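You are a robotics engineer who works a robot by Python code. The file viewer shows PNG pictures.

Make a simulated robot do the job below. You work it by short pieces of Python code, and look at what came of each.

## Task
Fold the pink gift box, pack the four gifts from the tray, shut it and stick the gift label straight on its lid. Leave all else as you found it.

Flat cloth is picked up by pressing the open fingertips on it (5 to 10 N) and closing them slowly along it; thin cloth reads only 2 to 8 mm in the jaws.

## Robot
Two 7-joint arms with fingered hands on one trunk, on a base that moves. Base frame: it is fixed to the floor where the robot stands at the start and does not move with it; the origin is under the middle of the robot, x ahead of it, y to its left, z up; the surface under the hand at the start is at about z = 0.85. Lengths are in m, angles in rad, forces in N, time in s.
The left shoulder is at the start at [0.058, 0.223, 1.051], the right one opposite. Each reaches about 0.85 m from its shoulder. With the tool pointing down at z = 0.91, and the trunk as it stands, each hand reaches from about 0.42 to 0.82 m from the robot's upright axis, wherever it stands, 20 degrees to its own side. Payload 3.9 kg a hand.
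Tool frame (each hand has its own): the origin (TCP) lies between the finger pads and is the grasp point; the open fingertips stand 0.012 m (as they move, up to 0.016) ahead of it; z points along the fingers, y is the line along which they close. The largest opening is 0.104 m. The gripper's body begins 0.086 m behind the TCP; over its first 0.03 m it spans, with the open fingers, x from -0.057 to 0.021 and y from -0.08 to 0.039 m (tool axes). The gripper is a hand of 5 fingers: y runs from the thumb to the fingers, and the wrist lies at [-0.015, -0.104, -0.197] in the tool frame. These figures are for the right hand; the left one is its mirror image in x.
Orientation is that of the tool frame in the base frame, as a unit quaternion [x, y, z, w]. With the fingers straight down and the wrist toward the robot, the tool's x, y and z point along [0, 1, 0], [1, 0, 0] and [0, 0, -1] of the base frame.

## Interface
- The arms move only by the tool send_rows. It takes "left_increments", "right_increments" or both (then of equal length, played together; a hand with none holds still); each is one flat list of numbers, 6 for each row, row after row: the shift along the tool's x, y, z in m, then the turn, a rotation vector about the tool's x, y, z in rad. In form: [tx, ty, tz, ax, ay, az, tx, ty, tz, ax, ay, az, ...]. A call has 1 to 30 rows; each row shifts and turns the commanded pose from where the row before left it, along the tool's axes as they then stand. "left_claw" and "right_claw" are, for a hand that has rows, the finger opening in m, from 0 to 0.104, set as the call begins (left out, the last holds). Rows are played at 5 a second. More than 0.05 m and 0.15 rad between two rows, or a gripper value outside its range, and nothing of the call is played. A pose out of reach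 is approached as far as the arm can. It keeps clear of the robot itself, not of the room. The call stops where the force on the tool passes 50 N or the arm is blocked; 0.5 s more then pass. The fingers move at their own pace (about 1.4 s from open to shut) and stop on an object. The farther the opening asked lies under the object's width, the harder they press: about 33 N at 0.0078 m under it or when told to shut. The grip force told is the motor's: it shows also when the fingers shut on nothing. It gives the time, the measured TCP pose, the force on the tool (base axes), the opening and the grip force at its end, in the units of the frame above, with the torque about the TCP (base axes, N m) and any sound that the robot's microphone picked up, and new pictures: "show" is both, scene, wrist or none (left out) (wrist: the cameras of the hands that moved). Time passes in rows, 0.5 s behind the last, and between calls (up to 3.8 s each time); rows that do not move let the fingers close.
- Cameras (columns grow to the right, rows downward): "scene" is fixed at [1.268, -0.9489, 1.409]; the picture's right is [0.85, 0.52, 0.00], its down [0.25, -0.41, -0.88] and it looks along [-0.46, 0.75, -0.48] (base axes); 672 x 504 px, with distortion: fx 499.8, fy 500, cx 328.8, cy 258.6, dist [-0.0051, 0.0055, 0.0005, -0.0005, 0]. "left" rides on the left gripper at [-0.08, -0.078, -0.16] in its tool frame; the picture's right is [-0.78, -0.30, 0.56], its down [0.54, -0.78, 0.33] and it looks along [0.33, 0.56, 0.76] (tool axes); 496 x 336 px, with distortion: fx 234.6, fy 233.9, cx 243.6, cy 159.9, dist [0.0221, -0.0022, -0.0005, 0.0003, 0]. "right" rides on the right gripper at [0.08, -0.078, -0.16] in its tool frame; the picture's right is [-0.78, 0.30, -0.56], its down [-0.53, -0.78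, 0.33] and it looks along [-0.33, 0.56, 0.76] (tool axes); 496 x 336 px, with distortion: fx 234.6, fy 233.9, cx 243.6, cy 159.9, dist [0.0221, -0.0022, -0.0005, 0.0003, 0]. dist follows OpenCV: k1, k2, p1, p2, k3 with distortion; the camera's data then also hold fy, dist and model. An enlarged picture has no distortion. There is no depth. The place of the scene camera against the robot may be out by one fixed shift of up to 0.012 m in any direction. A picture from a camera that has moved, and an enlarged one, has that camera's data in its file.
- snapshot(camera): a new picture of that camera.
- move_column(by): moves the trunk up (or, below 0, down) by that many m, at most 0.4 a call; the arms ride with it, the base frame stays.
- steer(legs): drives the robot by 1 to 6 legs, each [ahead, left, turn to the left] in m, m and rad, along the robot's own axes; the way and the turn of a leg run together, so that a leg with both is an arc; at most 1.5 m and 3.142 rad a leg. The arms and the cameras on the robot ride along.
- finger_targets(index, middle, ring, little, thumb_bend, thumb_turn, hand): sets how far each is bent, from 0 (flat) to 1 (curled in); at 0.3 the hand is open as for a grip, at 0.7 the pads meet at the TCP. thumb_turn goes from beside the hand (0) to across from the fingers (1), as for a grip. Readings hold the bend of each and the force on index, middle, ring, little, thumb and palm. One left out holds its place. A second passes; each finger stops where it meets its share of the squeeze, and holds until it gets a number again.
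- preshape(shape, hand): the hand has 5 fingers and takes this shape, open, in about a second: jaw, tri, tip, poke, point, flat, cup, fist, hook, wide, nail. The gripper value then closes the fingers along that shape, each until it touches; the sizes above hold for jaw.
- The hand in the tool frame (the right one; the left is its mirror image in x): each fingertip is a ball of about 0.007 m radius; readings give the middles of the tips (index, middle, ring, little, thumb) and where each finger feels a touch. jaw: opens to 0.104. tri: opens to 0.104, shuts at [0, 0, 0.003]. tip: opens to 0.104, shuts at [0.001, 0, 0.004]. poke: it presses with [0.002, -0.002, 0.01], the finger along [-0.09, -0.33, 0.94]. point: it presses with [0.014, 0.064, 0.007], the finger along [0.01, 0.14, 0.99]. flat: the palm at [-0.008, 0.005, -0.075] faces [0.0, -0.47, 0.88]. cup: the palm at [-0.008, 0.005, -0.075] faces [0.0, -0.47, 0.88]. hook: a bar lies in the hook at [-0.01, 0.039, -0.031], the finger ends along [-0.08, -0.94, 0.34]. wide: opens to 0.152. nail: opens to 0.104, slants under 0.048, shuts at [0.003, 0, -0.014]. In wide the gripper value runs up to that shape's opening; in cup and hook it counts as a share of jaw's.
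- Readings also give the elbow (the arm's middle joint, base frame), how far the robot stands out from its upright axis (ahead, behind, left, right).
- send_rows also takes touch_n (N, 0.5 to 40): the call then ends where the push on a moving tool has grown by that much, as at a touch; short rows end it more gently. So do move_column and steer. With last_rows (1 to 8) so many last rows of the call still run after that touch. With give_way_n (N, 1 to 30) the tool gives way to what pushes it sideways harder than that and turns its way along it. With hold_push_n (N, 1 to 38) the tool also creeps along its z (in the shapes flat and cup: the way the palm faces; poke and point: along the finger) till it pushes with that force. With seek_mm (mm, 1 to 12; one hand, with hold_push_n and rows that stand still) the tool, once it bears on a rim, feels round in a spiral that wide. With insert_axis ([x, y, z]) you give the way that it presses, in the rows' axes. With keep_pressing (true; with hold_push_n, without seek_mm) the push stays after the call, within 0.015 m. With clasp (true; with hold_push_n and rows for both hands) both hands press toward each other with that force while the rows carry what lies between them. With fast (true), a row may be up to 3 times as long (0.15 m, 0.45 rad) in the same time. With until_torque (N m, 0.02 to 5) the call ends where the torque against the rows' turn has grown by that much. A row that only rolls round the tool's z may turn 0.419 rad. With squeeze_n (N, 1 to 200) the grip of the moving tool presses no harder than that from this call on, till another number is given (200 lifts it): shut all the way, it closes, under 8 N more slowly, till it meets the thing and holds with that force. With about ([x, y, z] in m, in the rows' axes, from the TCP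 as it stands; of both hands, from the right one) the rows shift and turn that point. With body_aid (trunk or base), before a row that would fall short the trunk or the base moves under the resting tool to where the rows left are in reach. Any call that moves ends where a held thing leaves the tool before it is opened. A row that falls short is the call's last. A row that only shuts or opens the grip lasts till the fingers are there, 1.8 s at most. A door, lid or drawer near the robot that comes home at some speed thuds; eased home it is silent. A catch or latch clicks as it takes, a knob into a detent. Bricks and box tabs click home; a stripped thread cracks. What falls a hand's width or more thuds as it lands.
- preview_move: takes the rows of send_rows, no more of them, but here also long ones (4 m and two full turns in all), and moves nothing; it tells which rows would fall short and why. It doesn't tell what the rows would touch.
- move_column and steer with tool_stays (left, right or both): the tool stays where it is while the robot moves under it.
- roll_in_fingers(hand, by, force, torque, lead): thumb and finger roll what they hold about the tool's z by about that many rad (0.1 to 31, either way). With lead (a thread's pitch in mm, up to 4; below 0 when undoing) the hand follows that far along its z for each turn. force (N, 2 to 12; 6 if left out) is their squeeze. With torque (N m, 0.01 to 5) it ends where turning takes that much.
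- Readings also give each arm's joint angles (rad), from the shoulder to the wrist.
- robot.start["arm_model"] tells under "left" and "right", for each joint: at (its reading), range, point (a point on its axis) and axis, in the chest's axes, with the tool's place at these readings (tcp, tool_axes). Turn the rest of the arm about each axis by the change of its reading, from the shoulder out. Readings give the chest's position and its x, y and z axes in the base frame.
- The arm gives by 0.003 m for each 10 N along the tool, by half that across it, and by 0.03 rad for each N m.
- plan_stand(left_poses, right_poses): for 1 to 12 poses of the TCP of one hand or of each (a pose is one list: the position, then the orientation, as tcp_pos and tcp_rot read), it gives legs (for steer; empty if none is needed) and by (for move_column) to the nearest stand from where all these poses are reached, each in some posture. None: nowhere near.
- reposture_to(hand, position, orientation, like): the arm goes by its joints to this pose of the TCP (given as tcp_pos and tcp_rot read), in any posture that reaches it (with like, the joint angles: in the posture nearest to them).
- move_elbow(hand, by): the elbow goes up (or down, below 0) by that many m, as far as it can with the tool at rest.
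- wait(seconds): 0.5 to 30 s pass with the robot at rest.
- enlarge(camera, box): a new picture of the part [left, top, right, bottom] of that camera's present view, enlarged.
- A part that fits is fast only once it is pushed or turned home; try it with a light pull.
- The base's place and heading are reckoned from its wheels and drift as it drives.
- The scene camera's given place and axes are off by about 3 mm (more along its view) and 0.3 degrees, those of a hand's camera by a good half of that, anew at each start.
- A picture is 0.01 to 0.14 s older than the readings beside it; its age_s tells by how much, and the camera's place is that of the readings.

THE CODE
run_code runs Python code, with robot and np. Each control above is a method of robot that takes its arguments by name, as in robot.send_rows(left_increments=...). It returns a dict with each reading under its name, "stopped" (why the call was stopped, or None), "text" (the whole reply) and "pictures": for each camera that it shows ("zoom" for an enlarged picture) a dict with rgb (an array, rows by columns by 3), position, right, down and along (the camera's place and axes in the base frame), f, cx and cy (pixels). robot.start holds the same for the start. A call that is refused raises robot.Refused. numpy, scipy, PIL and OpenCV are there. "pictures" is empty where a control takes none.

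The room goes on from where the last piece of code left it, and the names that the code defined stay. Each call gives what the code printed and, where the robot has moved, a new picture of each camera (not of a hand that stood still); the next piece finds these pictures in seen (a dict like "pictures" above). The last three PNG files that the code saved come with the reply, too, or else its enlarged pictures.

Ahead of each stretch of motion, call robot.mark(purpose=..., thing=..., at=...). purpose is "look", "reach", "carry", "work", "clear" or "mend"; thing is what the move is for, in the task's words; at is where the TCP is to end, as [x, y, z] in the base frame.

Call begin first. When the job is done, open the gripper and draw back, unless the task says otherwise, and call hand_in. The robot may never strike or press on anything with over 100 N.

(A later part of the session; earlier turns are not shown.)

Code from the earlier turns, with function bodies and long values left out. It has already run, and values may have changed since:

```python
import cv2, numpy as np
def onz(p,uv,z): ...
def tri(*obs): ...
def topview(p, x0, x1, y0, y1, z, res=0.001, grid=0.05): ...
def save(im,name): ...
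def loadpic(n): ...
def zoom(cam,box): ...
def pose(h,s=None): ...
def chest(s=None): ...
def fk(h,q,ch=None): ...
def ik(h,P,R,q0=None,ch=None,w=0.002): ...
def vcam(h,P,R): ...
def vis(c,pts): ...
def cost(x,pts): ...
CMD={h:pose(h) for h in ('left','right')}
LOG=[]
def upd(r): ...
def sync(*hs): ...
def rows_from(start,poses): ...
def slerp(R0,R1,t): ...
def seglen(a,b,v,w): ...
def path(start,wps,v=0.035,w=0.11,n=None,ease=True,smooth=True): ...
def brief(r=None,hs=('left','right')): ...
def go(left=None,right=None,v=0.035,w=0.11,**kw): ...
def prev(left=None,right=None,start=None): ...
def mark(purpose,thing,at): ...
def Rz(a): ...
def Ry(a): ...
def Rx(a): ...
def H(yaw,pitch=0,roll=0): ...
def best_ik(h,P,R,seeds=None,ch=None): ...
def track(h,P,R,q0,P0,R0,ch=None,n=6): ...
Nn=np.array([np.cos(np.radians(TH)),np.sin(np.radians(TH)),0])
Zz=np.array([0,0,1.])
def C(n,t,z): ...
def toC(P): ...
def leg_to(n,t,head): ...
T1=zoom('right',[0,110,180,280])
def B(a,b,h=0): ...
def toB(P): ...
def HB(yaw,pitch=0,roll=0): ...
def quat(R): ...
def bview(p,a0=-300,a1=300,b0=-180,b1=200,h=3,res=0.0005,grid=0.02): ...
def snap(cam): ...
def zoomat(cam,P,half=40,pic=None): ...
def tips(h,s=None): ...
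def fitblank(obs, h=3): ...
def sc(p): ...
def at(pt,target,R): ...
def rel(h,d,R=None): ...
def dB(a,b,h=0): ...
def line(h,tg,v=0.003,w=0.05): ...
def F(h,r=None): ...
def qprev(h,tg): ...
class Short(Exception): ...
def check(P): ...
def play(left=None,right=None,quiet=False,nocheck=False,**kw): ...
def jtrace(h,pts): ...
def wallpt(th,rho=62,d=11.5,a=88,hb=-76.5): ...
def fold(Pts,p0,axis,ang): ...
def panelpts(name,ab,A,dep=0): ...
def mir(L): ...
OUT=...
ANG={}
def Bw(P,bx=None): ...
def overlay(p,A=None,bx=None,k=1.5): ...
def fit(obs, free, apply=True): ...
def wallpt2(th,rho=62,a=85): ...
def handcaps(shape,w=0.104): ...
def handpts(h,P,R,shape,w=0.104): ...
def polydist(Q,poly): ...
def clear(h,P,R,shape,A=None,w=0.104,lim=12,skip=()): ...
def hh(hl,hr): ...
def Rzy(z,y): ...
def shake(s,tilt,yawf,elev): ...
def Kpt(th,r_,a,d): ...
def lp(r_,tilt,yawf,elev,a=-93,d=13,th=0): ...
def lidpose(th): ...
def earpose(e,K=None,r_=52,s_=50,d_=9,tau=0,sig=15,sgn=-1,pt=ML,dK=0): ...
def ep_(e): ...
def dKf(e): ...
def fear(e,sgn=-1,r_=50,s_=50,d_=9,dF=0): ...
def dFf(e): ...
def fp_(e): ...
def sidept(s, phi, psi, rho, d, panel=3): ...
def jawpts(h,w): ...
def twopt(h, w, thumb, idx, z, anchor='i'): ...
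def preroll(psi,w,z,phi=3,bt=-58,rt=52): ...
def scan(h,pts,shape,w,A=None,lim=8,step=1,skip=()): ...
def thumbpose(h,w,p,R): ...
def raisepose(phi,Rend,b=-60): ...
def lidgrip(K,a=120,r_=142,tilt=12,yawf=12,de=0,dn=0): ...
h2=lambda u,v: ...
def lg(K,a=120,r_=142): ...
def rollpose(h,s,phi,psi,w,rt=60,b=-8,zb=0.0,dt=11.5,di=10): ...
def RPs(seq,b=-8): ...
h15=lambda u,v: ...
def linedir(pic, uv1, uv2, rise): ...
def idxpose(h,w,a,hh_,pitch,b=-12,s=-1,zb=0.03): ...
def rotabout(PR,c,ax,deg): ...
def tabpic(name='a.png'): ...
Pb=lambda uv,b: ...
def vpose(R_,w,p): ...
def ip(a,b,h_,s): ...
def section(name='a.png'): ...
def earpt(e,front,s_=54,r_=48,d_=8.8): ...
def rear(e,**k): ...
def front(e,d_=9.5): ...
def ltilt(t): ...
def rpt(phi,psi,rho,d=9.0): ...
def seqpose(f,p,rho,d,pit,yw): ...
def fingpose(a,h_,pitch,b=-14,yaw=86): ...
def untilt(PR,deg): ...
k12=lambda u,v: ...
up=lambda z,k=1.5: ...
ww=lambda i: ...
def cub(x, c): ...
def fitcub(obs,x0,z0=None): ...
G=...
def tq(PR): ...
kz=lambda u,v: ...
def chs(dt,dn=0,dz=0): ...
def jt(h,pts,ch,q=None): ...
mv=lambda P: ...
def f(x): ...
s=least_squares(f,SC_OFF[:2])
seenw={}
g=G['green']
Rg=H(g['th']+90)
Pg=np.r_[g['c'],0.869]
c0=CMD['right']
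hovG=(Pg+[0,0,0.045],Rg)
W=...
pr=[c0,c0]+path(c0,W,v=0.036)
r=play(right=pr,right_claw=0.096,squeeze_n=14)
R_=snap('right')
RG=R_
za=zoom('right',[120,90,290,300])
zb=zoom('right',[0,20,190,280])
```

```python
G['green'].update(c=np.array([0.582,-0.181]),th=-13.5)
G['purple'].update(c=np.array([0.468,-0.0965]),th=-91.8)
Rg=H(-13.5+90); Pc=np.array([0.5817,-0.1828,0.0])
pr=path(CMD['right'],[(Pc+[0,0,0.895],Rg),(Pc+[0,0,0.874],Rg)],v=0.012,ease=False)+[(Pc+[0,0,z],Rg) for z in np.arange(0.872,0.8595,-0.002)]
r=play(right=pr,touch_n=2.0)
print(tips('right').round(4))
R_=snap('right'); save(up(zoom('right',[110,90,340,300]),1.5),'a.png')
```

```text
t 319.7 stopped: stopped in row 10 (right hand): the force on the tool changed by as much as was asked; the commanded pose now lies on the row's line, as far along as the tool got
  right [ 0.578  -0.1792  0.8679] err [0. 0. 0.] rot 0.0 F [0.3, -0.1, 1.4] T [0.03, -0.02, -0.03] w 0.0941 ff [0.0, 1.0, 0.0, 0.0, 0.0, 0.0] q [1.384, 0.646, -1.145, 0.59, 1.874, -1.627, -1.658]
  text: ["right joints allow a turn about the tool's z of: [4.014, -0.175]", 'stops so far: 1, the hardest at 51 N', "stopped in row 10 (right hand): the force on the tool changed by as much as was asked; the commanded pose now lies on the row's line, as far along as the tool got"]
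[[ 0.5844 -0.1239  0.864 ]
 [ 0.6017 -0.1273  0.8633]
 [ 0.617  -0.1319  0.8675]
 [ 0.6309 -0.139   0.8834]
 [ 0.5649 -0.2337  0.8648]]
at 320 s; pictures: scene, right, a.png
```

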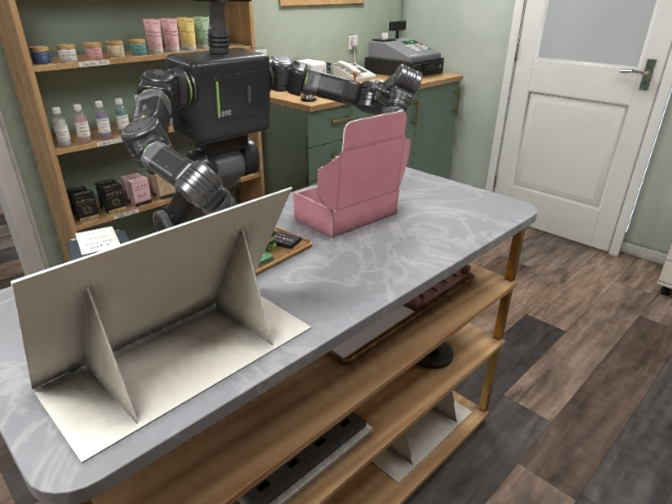

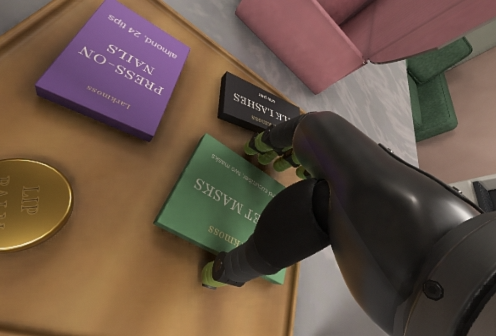

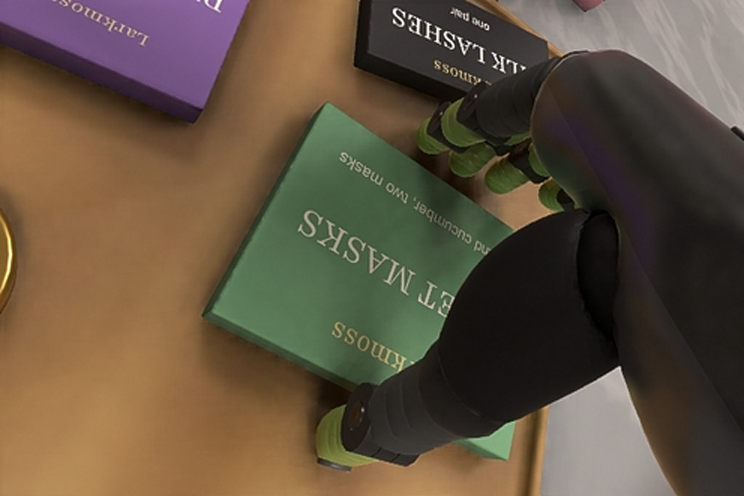

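```python
r=play(right=[rel('right',[0,0,0.0008])]*5,right_claw=0.0,squeeze_n=14)
print(tips('right').round(4), r['right_touch'])
save(up(zoom('right',[110,90,340,300]),1.5),'a.png')
```

```text
t 321.6 stopped: None
  right [ 0.5797 -0.1802  0.8684] err [ 1.7 -1.  -0.3] rot 0.002 F [-0.2, -0.4, 0.2] T [-0.01, -0.02, -0.01] w 0.0746 ff [6.9, 3.8, 2.4, 0.1, 12.9, 0.0] q [1.388, 0.642, -1.147, 0.586, 1.873, -1.628, -1.658]
  text: ["right joints allow a turn about the tool's z of: [4.014, -0.175]", 'stops so far: 1, the hardest at 51 N']
[[ 0.5842 -0.1344  0.8644]
 [ 0.602  -0.1377  0.8645]
 [ 0.617  -0.1421  0.8677]
 [ 0.6306 -0.1484  0.8816]
 [ 0.5688 -0.2221  0.8652]] [[0.0065, 0.0423, 0.0035], [-0.0103, 0.042, 0.0052], [-0.0275, 0.0407, 0.0002], None, [-0.0004, -0.0385, 0.0022]]
at 322 s; pictures: scene, right, a.png
```

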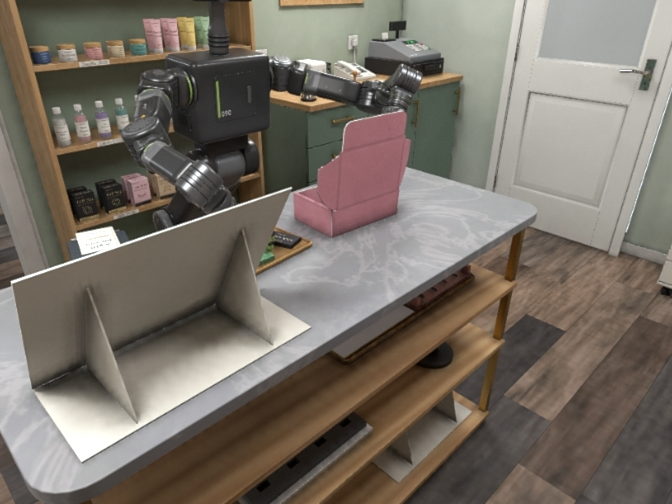

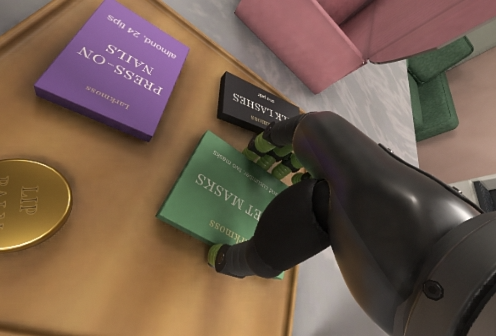

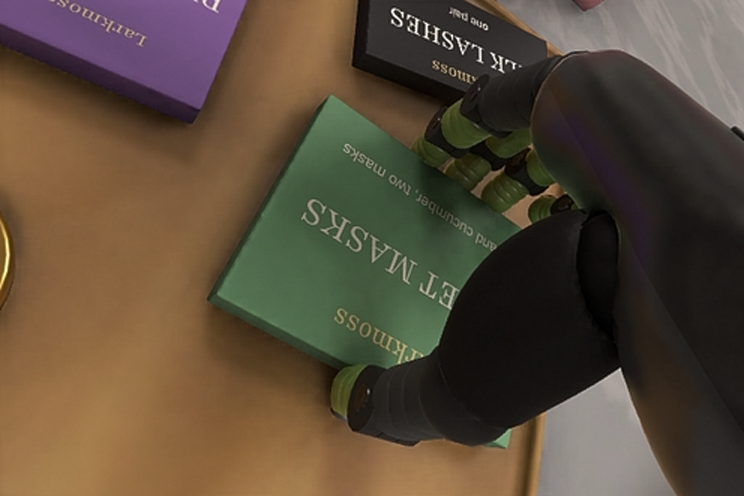

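```python
L_=snap('left'); R_=snap('right'); zs=sc(zoom('scene',[270,100,430,260]))
save(np.hstack([overlay(L_),overlay(R_)]),'a.png'); save(overlay(zs,k=1.5),'b.png')
def giftclear(PR,L,Wd,off=(-0.003,0.001,0.007)):
    P,R=PR; pts=[]
    for x in np.linspace(-L/2,L/2,9):
        for y in np.linspace(-Wd/2,Wd/2,7):
            pts.append(P+R@(np.array(off)+[x,y,0.005]))
    Q=toB(np.array(pts)); out={}
    for n_,o in OUT.items():
        if n_=='base' or n_[0]=='e': continue
        d=polydist(Q,panelpts(n_,o,ANG,1.5)).min()
        if d<20: out[n_]=round(float(d))
    return out
c0=CMD['right']; Rb=HB(90); tg=B(-1,1,15.5)
W=[(c0[0]+Zz*0.035,c0[1]),(B(250,4,108),Rb),(B(60,0,112),Rb),(B(0,0,80),Rb),(B(-1,1,26),Rb)]
pr=path(c0,W,v=0.035)
print(check({'right':pr})); scan('right',pr,'jaw',0.076,lim=20); print([giftclear(p,0.112,0.08) for p in pr])
print([hh((*pose('left'),'jaw',0.036),(*p,'jaw',0.08))[0] for p in pr[-5:]])
```

```text
None
0 [343.  30.  31.] [ 1.43  0.66 -1.24  0.6   1.95 -1.62 -1.65  0.01] 
1 [342.  30.  59.] [ 1.5   0.68 -1.32  0.64  2.02 -1.62 -1.6   0.01] 
2 [322.  24.  82.] [ 1.53  0.74 -1.35  0.81  2.05 -1.57 -1.47  0.01] 
3 [287.  14.  99.] [ 1.55  0.77 -1.35  0.99  2.05 -1.5  -1.3   0.01] 
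4 [252.   4. 108.] [ 1.54  0.78 -1.34  1.13  2.03 -1.43 -1.16  0.  ] 
5 [220.  -1. 109.] [ 1.54  0.75 -1.33  1.19  2.   -1.39 -1.08  0.  ] 
6 [186.  -3. 110.] [ 1.53  0.7  -1.32  1.22  1.97 -1.36 -1.01  0.  ] 
7 [151.  -3. 111.] [ 1.53  0.64 -1.32  1.23  1.94 -1.33 -0.95  0.  ] 
8 [115.  -1. 112.] [ 1.54  0.56 -1.32  1.21  1.91 -1.31 -0.9   0.  ] 
9 [ 81.  -0. 112.] [ 1.54  0.48 -1.32  1.17  1.89 -1.29 -0.85  0.  ] 
10 [ 48.  -0. 111.] [ 1.54  0.41 -1.32  1.14  1.86 -1.27 -0.82  0.  ] 
11 [11. -0. 95.] [ 1.52  0.32 -1.32  1.08  1.82 -1.23 -0.8   0.  ] 
12 [-0.  0. 71.] [ 1.48  0.29 -1.33  1.05  1.8  -1.2  -0.81  0.  ] 
13 [-1.  1. 40.] [ 1.43  0.28 -1.33  1.03  1.77 -1.17 -0.85  0.  ] 
14 [-1.  1. 26.] [ 1.4   0.27 -1.32  1.02  1.76 -1.16 -0.86  0.  ] base/m2:12 base/i2:12 base/t2:12 base/r2:16 table/i2:15
[{}, {}, {}, {}, {}, {}, {}, {'R2': 18, 'R3': 20}, {'R2': 19}, {'R2': 20}, {}, {}, {}, {'K': 18}, {'K': 17}]
[122, 88, 86, 97, 104]
at 322 s; pictures: scene, a.png, b.png
```

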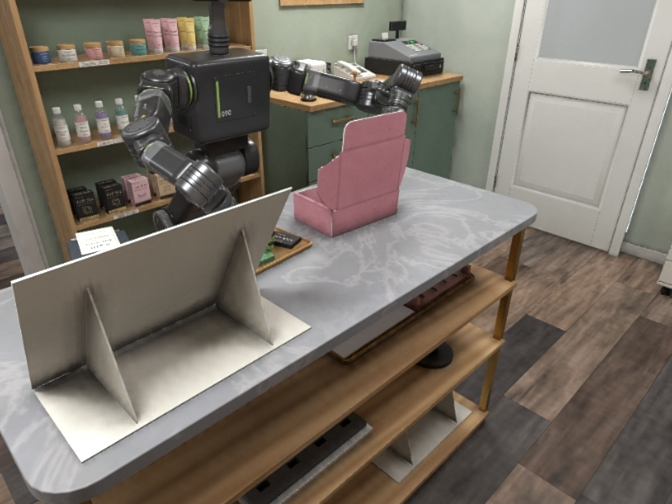

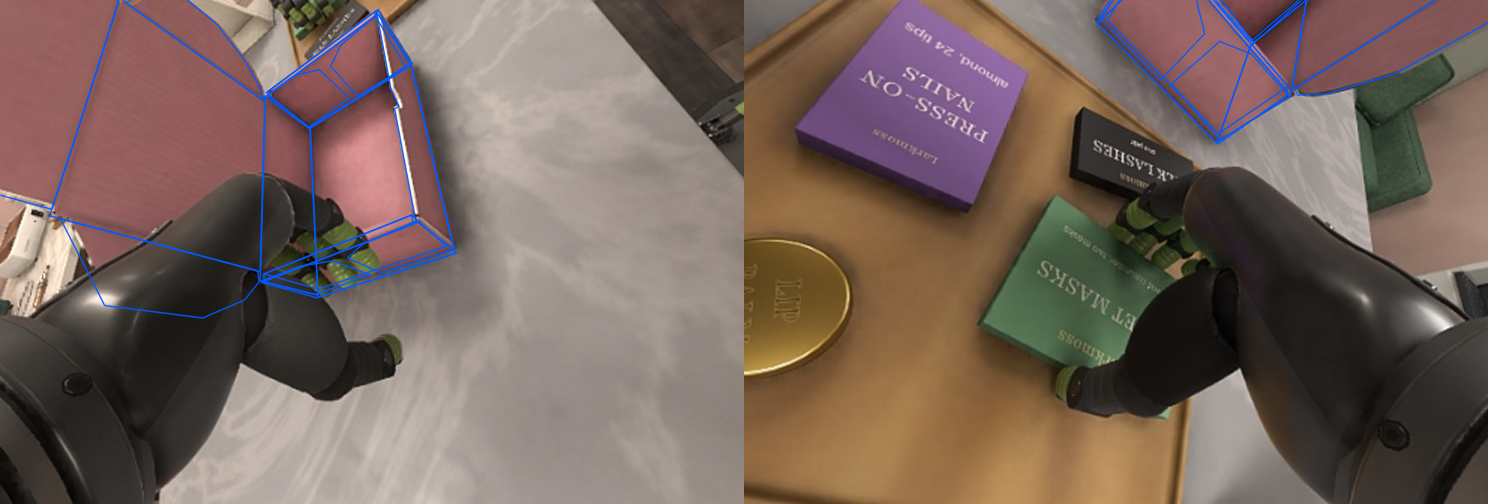

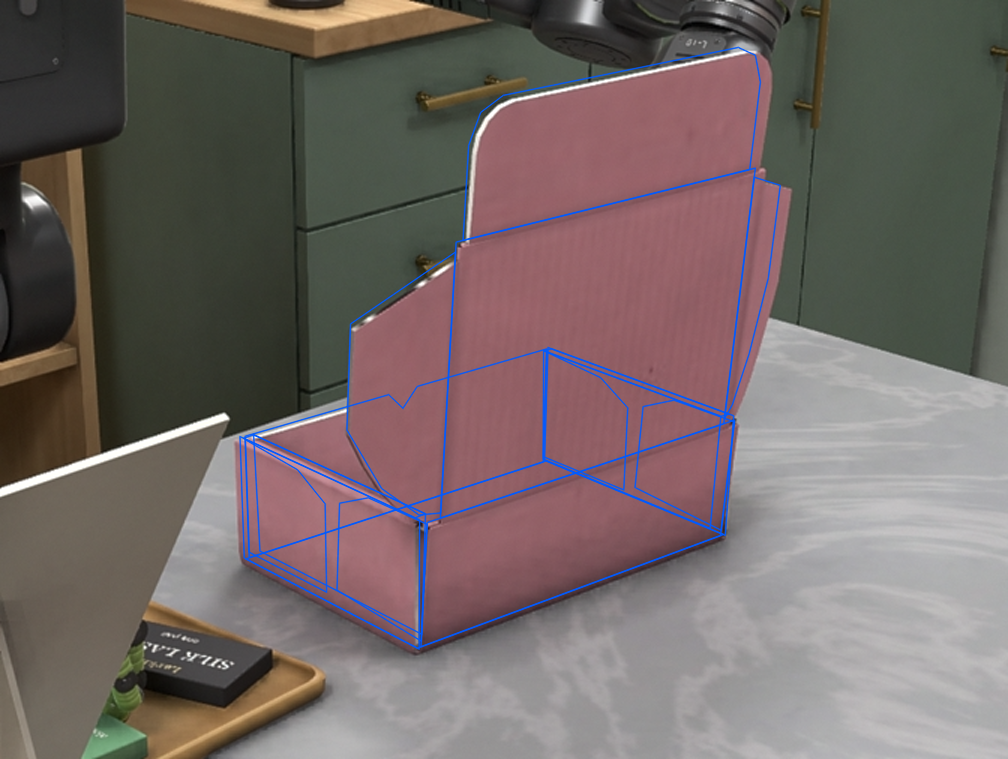

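```python
W=[(c0[0]+Zz*0.035,c0[1]),(B(250,4,108),Rb),(B(60,0,112),Rb),(B(2,0,80),Rb),(B(1,1,22),Rb)]
pr=path(c0,W,v=0.032)+[(B(1,1,h_),Rb) for h_ in (19,17,15.5)]
mark('carry','green sheet masks (gift)',B(1,1,15.5))
r=play(right=pr)
print(toB(tips('right')).round(1),toB(pose('right')[0]))
L_=snap('left'); save(np.hstack([up(zoomat('left',B(0,0,20),half=80))[:490],up(zoom('right',[90,60,340,300]),1.5)[:490]]),'a.png')
```

```text
t 325.7 stopped: None
  right [0.6624 0.1553 0.8651] err [ 2.3  1.1 -0.4] rot 0.005 F [-1.0, 0.4, 0.9] T [0.08, 0.02, 0.0] w 0.0749 ff [7.1, 4.5, 2.3, 0.0, 13.2, 0.0] q [1.353, 0.267, -1.257, 1.023, 1.688, -1.178, -0.871]
  text: ["right joints allow a turn about the tool's z of: [2.967, -0.524]", 'stops so far: 1, the hardest at 51 N']
[[-46.4  -3.5  10.9]
 [-47.3  14.6  11.4]
 [-46.8  29.1  14.5]
 [-43.6  44.6  29. ]
 [ 42.2   2.8  12.6]] [-0.809   2.7766 15.1   ]
at 326 s; pictures: scene, right, a.png
```

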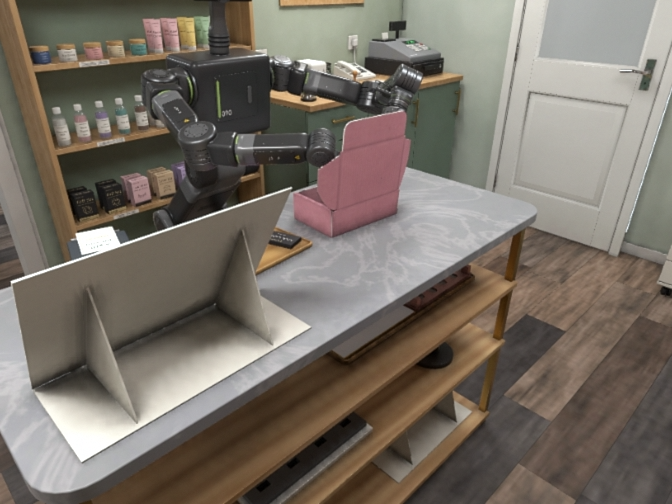

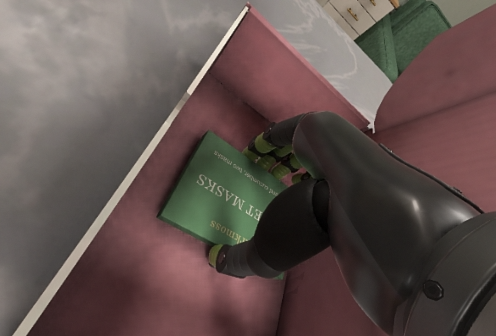

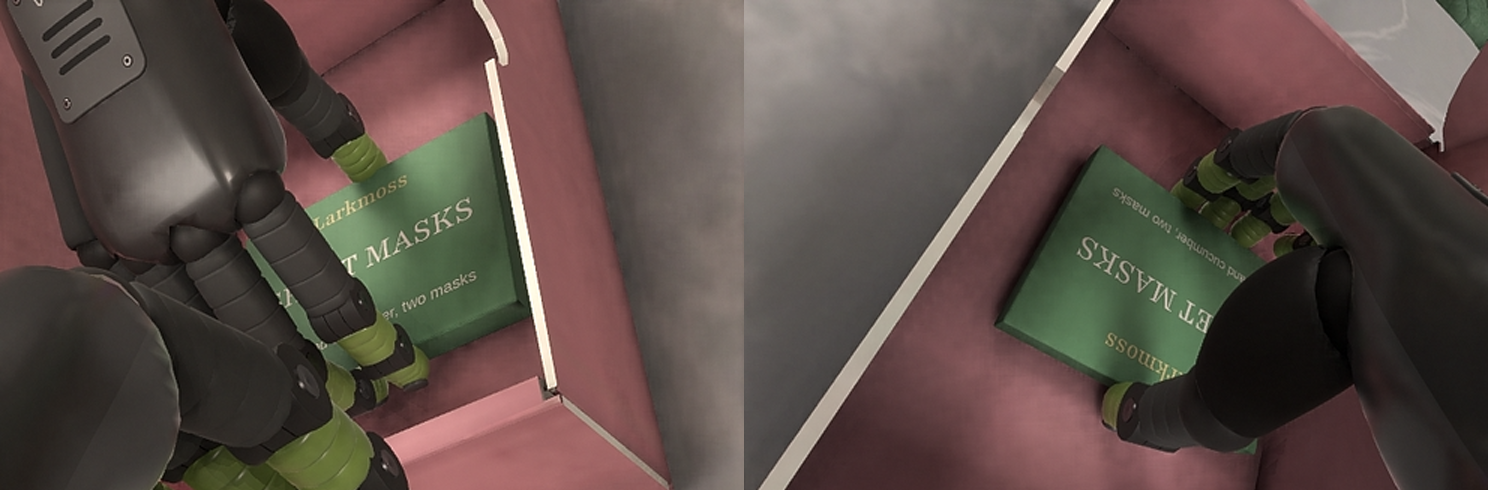

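```python
save(np.hstack([topview(zb,0.39,0.53,-0.17,-0.01,0.863,res=0.00025,grid=0.01),topview(T1,0.39,0.53,-0.17,-0.01,0.863,res=0.00025,grid=0.01)]),'a.png')
```

```text
at 326 s; pictures: a.png
```

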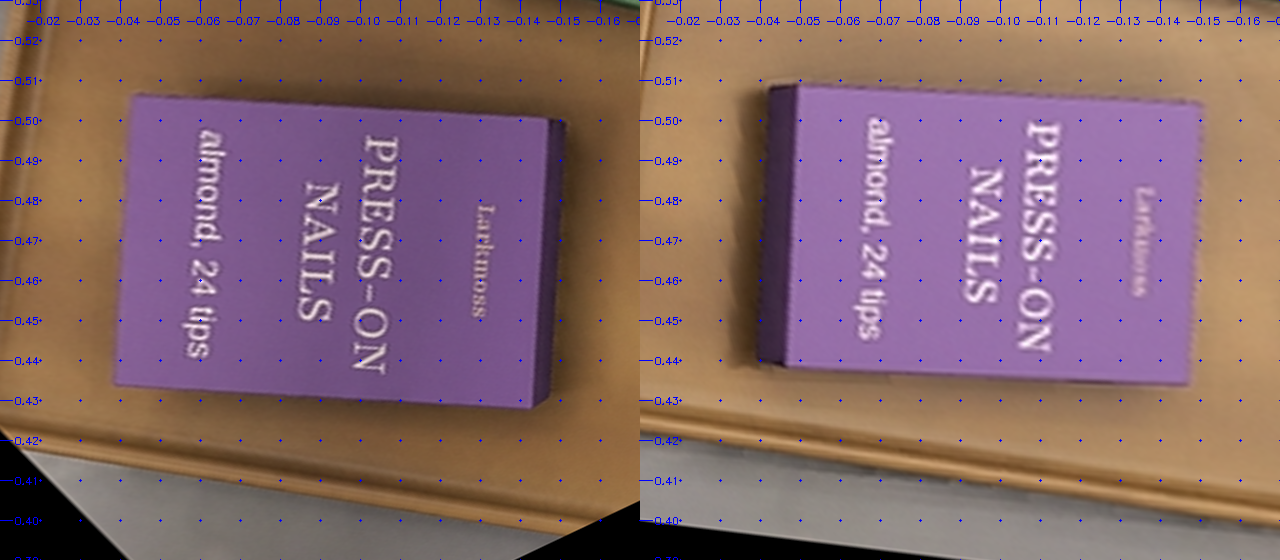

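```python
c0=CMD['right']; Rp=H(-2.2); Pp=np.array([0.4705,-0.097,0.0])
W=[(c0[0]+Zz*0.05,c0[1]),(B(25,-12,100),HB(85)),(B(150,-60,110),HB(55)),(Pp+[0.01,0.02,0.93],H(4)),(Pp+[0,0,0.892],Rp)]
pr=[c0,c0]+path(c0,W,v=0.038,w=0.125)
e=check({'right':pr}); print(len(pr),e); scan('right',pr,'jaw',0.085,lim=14,step=2)
if not e:
    mark('reach','purple press-on nails (gift)',Pp+[0,0,0.868])
    r=play(right=pr,right_claw=0.085)
    R_=snap('right'); print(tips('right').round(4))
    zp=zoom('right',[100,90,380,335]); save(np.hstack([up(zp)[:490],topview(R_,0.39,0.53,-0.17,-0.01,0.868,res=0.00028,grid=0.01)[:490]]),'a.png')
```

```text
16 None
0 [ 1.  1. 15.] [ 1.35  0.28 -1.25  1.03  1.69 -1.18 -0.87  0.  ] base/m2:2 base/i2:2 base/t2:2 base/r2:6 table/t2:5
2 [ 1.  1. 29.] [ 1.36  0.28 -1.24  1.04  1.69 -1.2  -0.86  0.  ] 
4 [18. -9. 96.] [ 1.46  0.37 -1.23  1.2   1.7  -1.24 -0.67  0.01] 
6 [ 73. -33. 107.] [ 1.45  0.61 -1.24  1.53  1.6  -1.17 -0.33  0.01] 
8 [135. -55. 110.] [ 1.43  0.83 -1.24  1.77  1.49 -1.13 -0.03  0.  ] 
10 [194. -74. 107.] [ 1.41  1.03 -1.24  1.95  1.37 -1.11  0.23  0.  ] 
12 [252. -90.  92.] [ 1.36  1.2  -1.24  2.07  1.24 -1.08  0.46  0.01] 
14 [294. -97.  55.] [ 1.27  1.3  -1.28  2.12  1.07 -1.03  0.67  0.01] 
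15 [300. -98.  42.] [ 1.24  1.31 -1.29  2.11  1.02 -1.01  0.72  0.  ] 
t 330.1 stopped: None
  right [ 0.471  -0.0953  0.8932] err [0.5 1.7 1.2] rot 0.002 F [-0.5, -0.1, -0.3] T [-0.03, -0.04, 0.0] w 0.0856 ff [0.1, 0.0, 0.0, 0.0, 0.0, 0.1] q [1.23, 1.3, -1.286, 2.117, 1.011, -1.018, 0.726]
  text: ["right joints allow a turn about the tool's z of: [2.269, -3.491]", 'stops so far: 1, the hardest at 51 N']
[[ 0.521  -0.0917  0.8891]
 [ 0.5209 -0.1079  0.8888]
 [ 0.5195 -0.1244  0.8931]
 [ 0.5167 -0.1394  0.9073]
 [ 0.4215 -0.093   0.8904]]
at 330 s; pictures: scene, right, a.png
```

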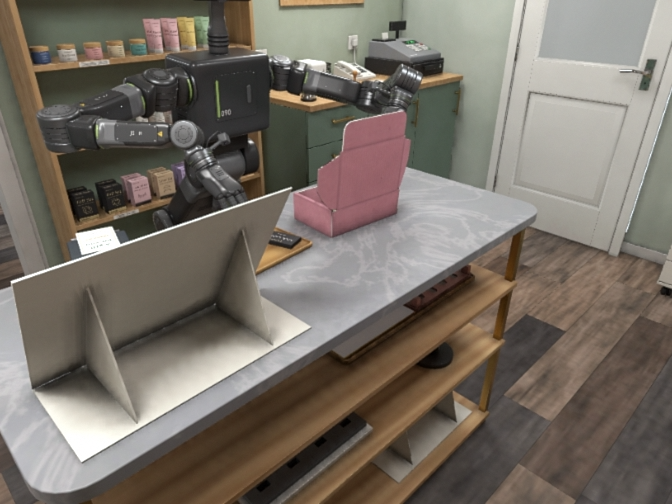

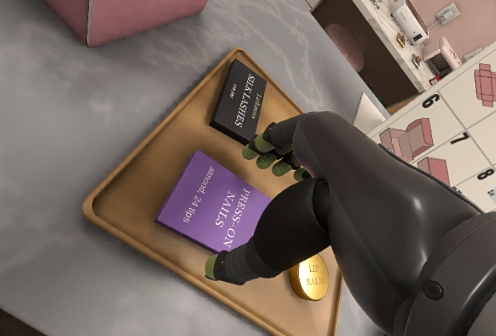

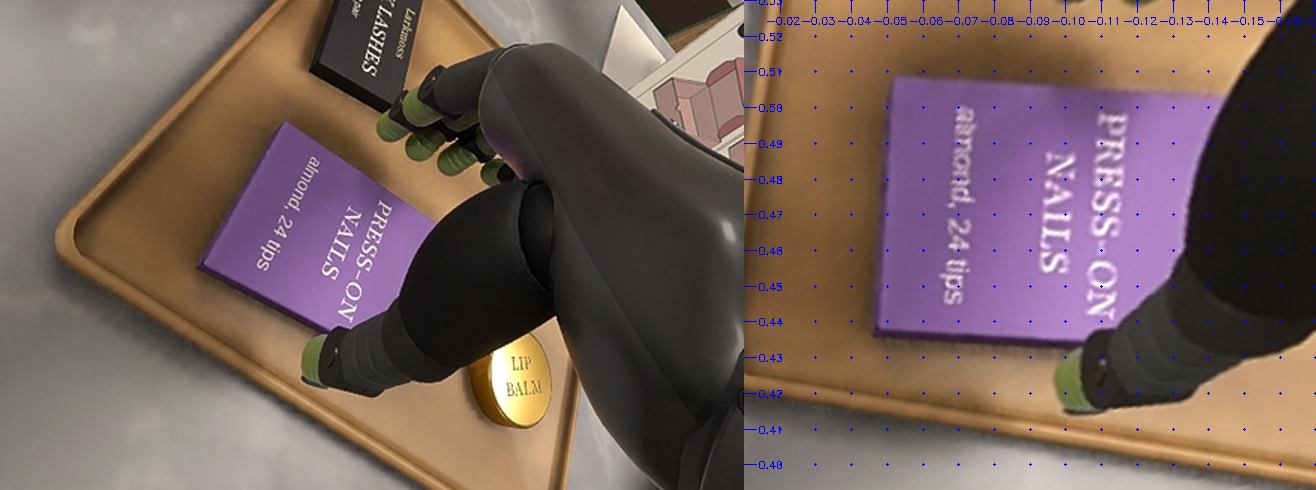

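```python
RP=R_
Pc=np.array([0.4715,-0.098,0.0]); Rp=H(-2.6)
pr=path(CMD['right'],[(Pc+[0,0,0.874],Rp)],v=0.006,ease=False)+[(Pc+[0,0,z],Rp) for z in (0.871,0.869,0.868)]
r=play(right=pr,touch_n=2.0)
print(tips('right').round(4))
if pose('right')[0][2]<0.8705:
    r=play(right=[rel('right',[0,0,0.0005 if r['stopped'] else 0])]*4,right_claw=0.0,squeeze_n=14)
    print(tips('right').round(4), r['right_touch'])
save(up(zoom('right',[110,90,340,300]),1.5),'a.png')
```

```text
t 331.8 stopped: None
  right [ 0.4729 -0.0999  0.8676] err [ 1.4 -1.9 -0.4] rot 0.004 F [-0.1, -0.2, 2.1] T [-0.02, -0.06, 0.0] w 0.0855 ff [0.0, 1.0, 0.0, 0.0, 0.1, 0.1] q [1.18, 1.285, -1.306, 2.091, 0.944, -0.972, 0.754]
  text: ["right joints allow a turn about the tool's z of: [2.269, -3.491]", 'stops so far: 1, the hardest at 51 N']
[[ 0.5229 -0.0967  0.8634]
 [ 0.5227 -0.1129  0.8631]
 [ 0.5211 -0.1295  0.8675]
 [ 0.5182 -0.1444  0.8817]
 [ 0.4234 -0.0972  0.8649]]
t 333.7 stopped: None
  right [ 0.473  -0.1     0.8675] err [ 1.5 -2.  -0.5] rot 0.004 F [-0.1, 0.2, 1.4] T [0.01, -0.02, -0.03] w 0.0632 ff [8.2, 4.7, 1.5, 0.1, 13.6, 0.0] q [1.18, 1.285, -1.306, 2.091, 0.944, -0.972, 0.754]
  text: ["right joints allow a turn about the tool's z of: [2.269, -3.491]", 'stops so far: 1, the hardest at 51 N']
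[[ 0.5122 -0.0958  0.8635]
 [ 0.5118 -0.1137  0.8638]
 [ 0.5113 -0.1292  0.8681]
 [ 0.5116 -0.1436  0.8797]
 [ 0.4335 -0.0969  0.8647]] [[0.0052, 0.0334, 0.0049], [-0.01, 0.0347, 0.005], [-0.027, 0.033, 0.0], None, [0.0001, -0.0351, 0.0032]]
at 334 s; pictures: scene, right, a.png
```

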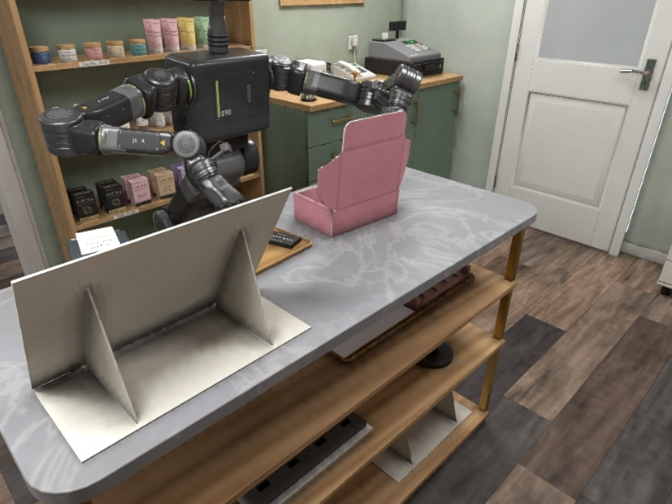

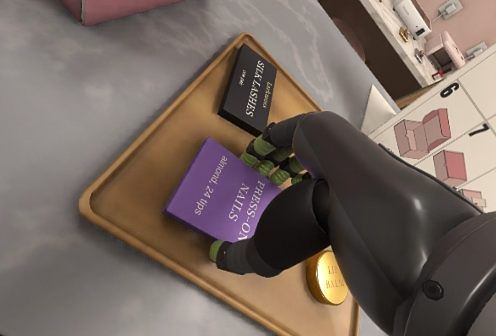

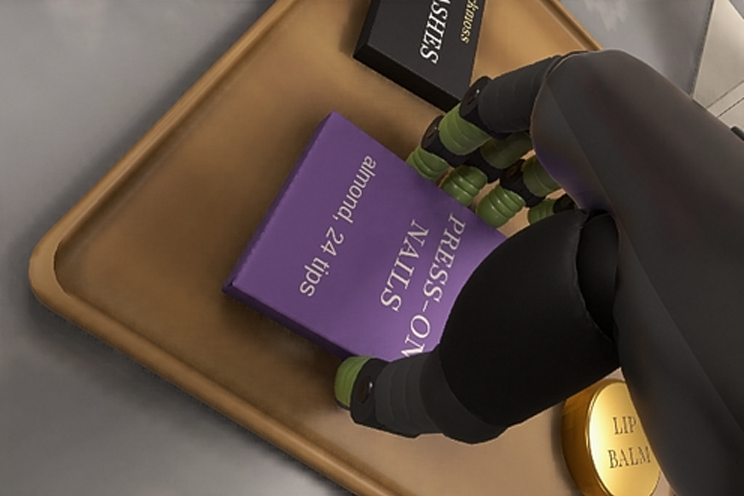

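```python
c0=CMD['right']
W=[(c0[0]+Zz*0.03,c0[1]),(Pp+[0.012,0.02,0.945],H(5)),(B(160,-50,114),HB(56)),(B(35,-6,112),HB(86)),(B(0,3,80),Rb),(B(-1,4,35),Rb)]
pr=path(c0,W,v=0.035,w=0.115)
e=check({'right':pr}); print(len(pr),e,[giftclear(p,0.102,0.07,(0.0015,0,0.007)) for p in pr]); scan('right',pr,'jaw',0.065,lim=14,step=3)
if not e:
    mark('carry','purple press-on nails (gift)',B(-1,4,26))
    r=play(right=pr,quiet=True)
    r=play(right=[(B(-1,4,h_),Rb) for h_ in (32,30,28,26.5,25,23.5,22)],touch_n=1.5)
    print(toB(tips('right')).round(1),toB(pose('right')[0]))
    save(np.hstack([up(zoomat('left',B(0,0,20),half=80))[:490],up(zoom('right',[90,60,340,300]),1.5)[:490]]),'a.png')
```

```text
16 None [{}, {}, {}, {}, {}, {}, {}, {}, {}, {}, {}, {}, {}, {}, {}, {}]
0 [300. -97.  30.] [ 1.2   1.29 -1.29  2.09  0.98 -0.99  0.73  0.  ] 
3 [259. -88. 101.] [ 1.36  1.2  -1.21  2.05  1.26 -1.11  0.44  0.  ] 
6 [186. -60. 113.] [ 1.41  0.96 -1.22  1.85  1.44 -1.13  0.09  0.  ] 
9 [106. -30. 114.] [ 1.45  0.68 -1.22  1.55  1.6  -1.18 -0.31  0.01] 
12 [ 22.  -3. 107.] [ 1.48  0.35 -1.23  1.14  1.73 -1.27 -0.72  0.01] 
15 [-1.  4. 35.] [ 1.39  0.25 -1.25  0.99  1.71 -1.2  -0.87  0.  ] 
t 339.8 stopped: stopped in row 6 (right hand): the force on the tool changed by as much as was asked; the commanded pose now lies on the row's line, as far along as the tool got
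  right [0.666  0.1547 0.8768] err [0. 0. 0.] rot 0.0 F [-0.8, 0.6, 0.7] T [0.02, -0.01, 0.04] w 0.0632 ff [6.7, 6.4, 1.7, 0.0, 13.5, 0.0] q [1.372, 0.257, -1.25, 1.005, 1.695, -1.196, -0.871]
  text: ["right joints allow a turn about the tool's z of: [2.967, -0.524]", 'stops so far: 1, the hardest at 51 N', "stopped in row 6 (right hand): the force on the tool changed by as much as was asked; the commanded pose now lies on the row's line, as far along as the tool got"]
[[-40.8   0.5  22.7]
 [-39.8  16.3  22.6]
 [-40.1  33.7  26.9]
 [-36.4  48.   38.9]
 [ 38.3   6.3  23.5]] [-1.3951  6.3789 26.8   ]
at 340 s; pictures: scene, right, a.png
```

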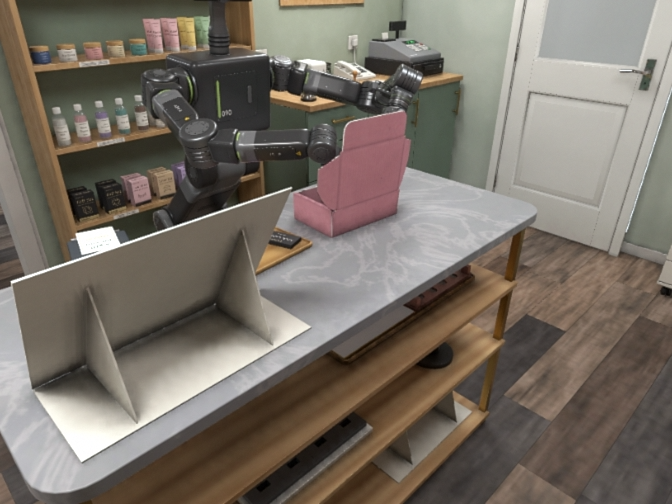

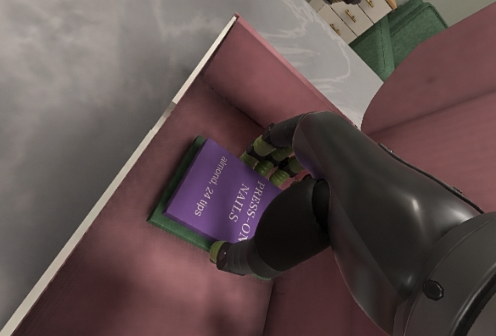

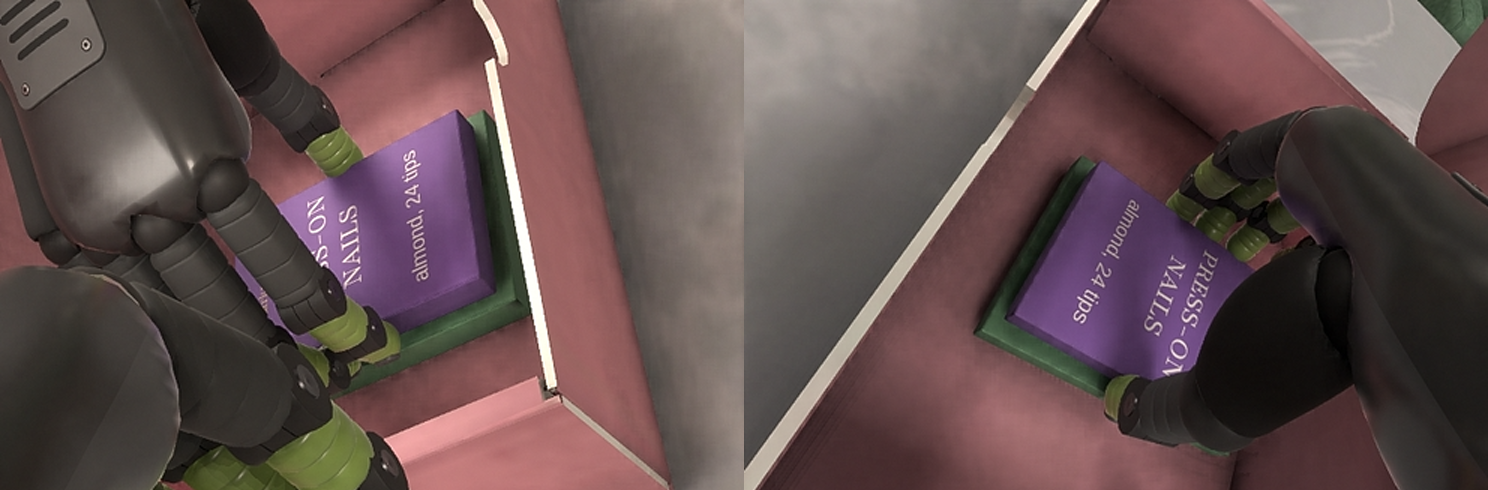

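```python
save(np.hstack([topview(RP,0.52,0.68,-0.13,0.01,0.868,res=0.0003,grid=0.01),topview(RP,0.52,0.68,-0.13,0.01,0.863,res=0.0003,grid=0.01),topview(T1,0.52,0.68,-0.13,0.01,0.863,res=0.0003,grid=0.01)]),'a.png')
Xt,res=tri((zb,h2(112,526)),(zp,h15(519,380))); print(Xt,res)
save(np.hstack([topview(zb,0.41,0.49,-0.25,-0.17,Xt[2],res=0.0002,grid=0.01),topview(zp,0.41,0.49,-0.25,-0.17,Xt[2],res=0.0002,grid=0.01)]),'b.png')
```

```text
[ 0.4488 -0.2139  0.8692] [0.0001 0.0001]
at 340 s; pictures: a.png, b.png
```

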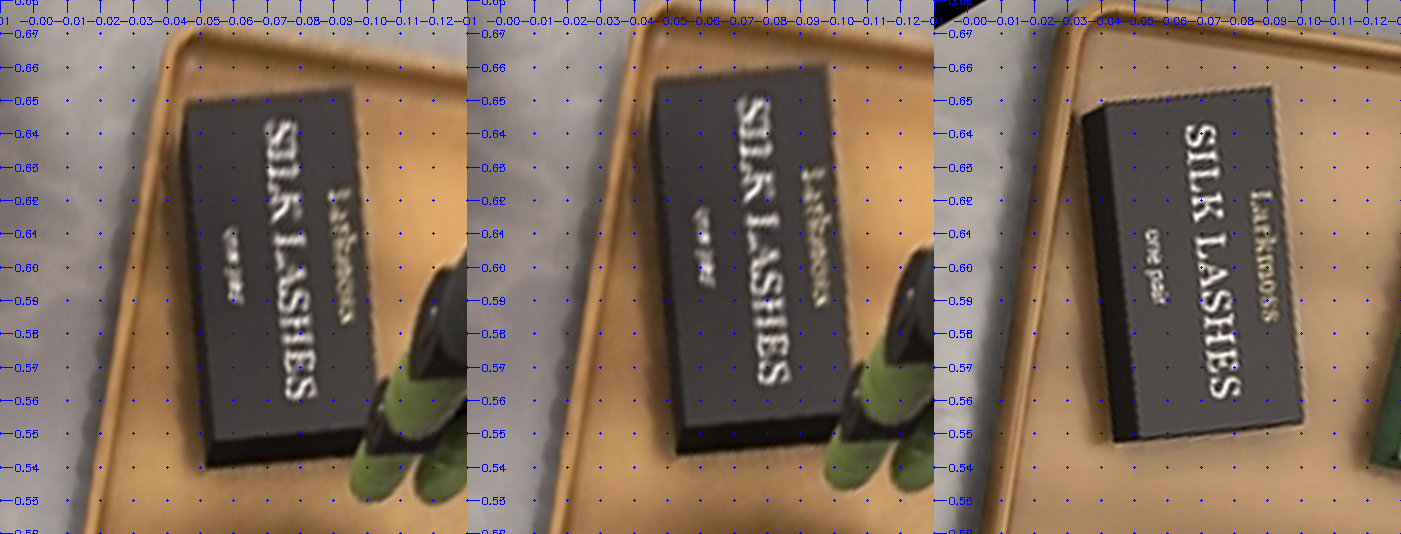

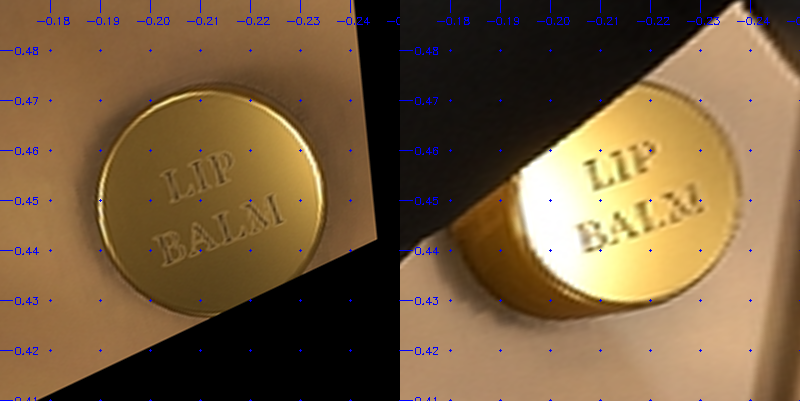

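```python
c0=CMD['right']; thb=5.3; Rk=H(thb+90); ub=np.array([np.cos(np.radians(thb)),np.sin(np.radians(thb)),0]); vb=np.array([-ub[1],ub[0],0])
Pk=np.array([0.597,-0.071,0])-0.027*ub-0.004*vb
W=[(c0[0]+Zz*0.045,c0[1]),(B(25,-4,102),HB(92)),(B(150,-14,108),HB(103)),(Pk+[0,0.012,0.935],Rk),(Pk+[0,0,0.897],Rk)]
pr=[c0,c0]+path(c0,W,v=0.038,w=0.125)
e=check({'right':pr}); print(len(pr),e); scan('right',pr,'jaw',0.08,lim=16,step=1)
if not e:
    mark('reach','black silk lashes (gift)',Pk+[0,0,0.868])
    r=play(right=pr,right_claw=0.08)
    R_=snap('right'); print(tips('right').round(4))
    save(np.hstack([up(R_)[:490],topview(R_,0.52,0.66,-0.13,0.01,0.869,res=0.00028,grid=0.01)[:490]]),'a.png')
```

```text
13 None
0 [-1.  6. 27.] [ 1.37  0.25 -1.25  1.    1.7  -1.2  -0.88  0.  ] base/i2:13 base/m2:13 base/t2:13 table/i2:16
1 [-1.  6. 27.] [ 1.37  0.25 -1.25  1.    1.69 -1.2  -0.88  0.  ] base/i2:13 base/m2:13 base/t2:13 table/i2:16
2 [-1.  6. 40.] [ 1.39  0.26 -1.24  1.01  1.7  -1.21 -0.86  0.  ] 
3 [-1.  6. 72.] [ 1.44  0.26 -1.23  1.02  1.72 -1.25 -0.83  0.  ] 
4 [ 21.  -3. 101.] [ 1.48  0.33 -1.22  1.1   1.76 -1.31 -0.82  0.  ] 
5 [ 51.  -9. 105.] [ 1.48  0.41 -1.22  1.15  1.81 -1.35 -0.88  0.  ] 
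6 [ 88. -12. 107.] [ 1.48  0.48 -1.22  1.17  1.86 -1.4  -0.98  0.  ] 
7 [127. -13. 108.] [ 1.49  0.55 -1.24  1.17  1.93 -1.45 -1.09  0.  ] 
8 [164. -14. 107.] [ 1.51  0.61 -1.27  1.14  1.99 -1.5  -1.21  0.01] R2/m2:16
9 [205. -16. 100.] [ 1.53  0.66 -1.34  1.1   2.06 -1.56 -1.37  0.01] 
10 [235. -14.  87.] [ 1.55  0.68 -1.42  1.02  2.11 -1.61 -1.53  0.02] 
11 [247. -10.  61.] [ 1.53  0.67 -1.46  0.97  2.12 -1.59 -1.61  0.01] 
12 [249. -10.  47.] [ 1.51  0.67 -1.47  0.95  2.13 -1.57 -1.64  0.01] 
t 344.1 stopped: None
  right [ 0.5689 -0.076   0.8979] err [-1.6  1.5  0.9] rot 0.003 F [0.6, -0.9, -0.2] T [0.03, -0.05, -0.02] w 0.08 ff [0.0, 0.0, 0.1, 0.0, 0.1, 0.1] q [1.353, 0.641, -1.115, 0.97, 1.874, -1.695, -1.573]
  text: ["right joints allow a turn about the tool's z of: [4.363, -1.396]", 'stops so far: 1, the hardest at 51 N']
[[ 0.5579 -0.0302  0.8936]
 [ 0.5749 -0.0282  0.894 ]
 [ 0.5912 -0.0257  0.8976]
 [ 0.6065 -0.0258  0.9119]
 [ 0.5737 -0.1239  0.8948]]
at 344 s; pictures: scene, right, a.png
```

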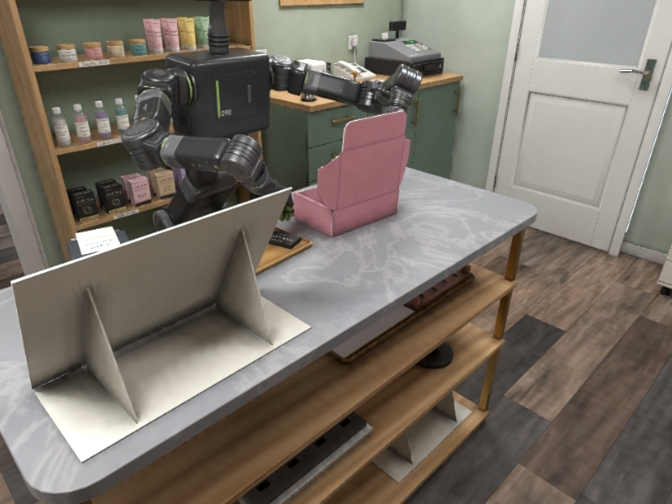

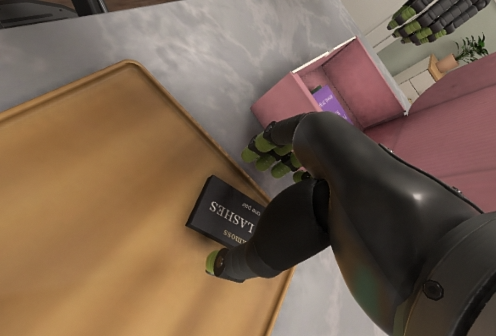

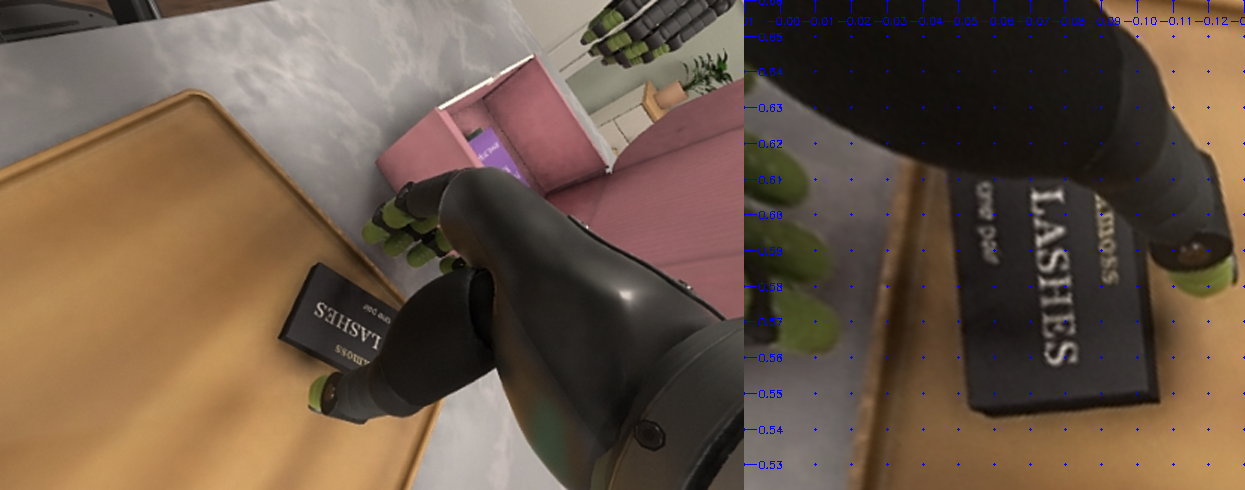

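```python
Pc=Pk+[0.001,-0.0032,0]
pr=path(CMD['right'],[(Pc+[0,0,0.888],Rk),(Pc+[0,0,0.874],Rk)],v=0.006,ease=False)+[(Pc+[0,0,z],Rk) for z in (0.871,0.869,0.868)]
r=play(right=pr,touch_n=2.0,right_claw=0.064)
print(tips('right').round(4))
if pose('right')[0][2]<0.8705:
    r=play(right=[rel('right',[0,0,0.0005 if r['stopped'] else 0])]*4,right_claw=0.0,squeeze_n=14)
    print(tips('right').round(4), r['right_touch'])
zk_=zoom('right',[110,90,340,300]); save(up(zk_,1.5),'a.png')
```

```text
t 346.1 stopped: None
  right [ 0.5694 -0.0813  0.8697] err [-2.1 -0.6  1.7] rot 0.003 F [-0.3, -0.4, -0.6] T [-0.02, 0.02, 0.04] w 0.0636 ff [0.0, 0.0, 0.1, 0.0, 0.0, 0.0] q [1.321, 0.63, -1.147, 0.927, 1.874, -1.655, -1.634]
  text: ["right joints allow a turn about the tool's z of: [4.363, -1.222]", 'stops so far: 1, the hardest at 51 N']
[[ 0.5601 -0.0428  0.8657]
 [ 0.5769 -0.0421  0.8654]
 [ 0.5932 -0.0404  0.8692]
 [ 0.606  -0.0401  0.8804]
 [ 0.5748 -0.1215  0.8656]]
t 347.5 stopped: None
  right [ 0.5694 -0.0813  0.8698] err [-2.1 -0.6  1.8] rot 0.003 F [0.8, -0.2, 0.6] T [0.03, -0.03, -0.04] w 0.0448 ff [6.9, 3.7, 2.4, 0.1, 13.0, 0.0] q [1.321, 0.63, -1.147, 0.925, 1.874, -1.655, -1.634]
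  text: ["right joints allow a turn about the tool's z of: [4.363, -1.222]", 'stops so far: 1, the hardest at 51 N']
[[ 0.5607 -0.0523  0.8657]
 [ 0.5773 -0.0515  0.8659]
 [ 0.5952 -0.0511  0.8693]
 [ 0.6068 -0.0343  0.8818]
 [ 0.5707 -0.1119  0.8672]] [[0.0059, 0.0238, 0.0047], [-0.011, 0.0237, 0.0037], [-0.0281, 0.0231, -0.0006], None, [0.0006, -0.0256, 0.0028]]
at 348 s; pictures: scene, right, a.png
```

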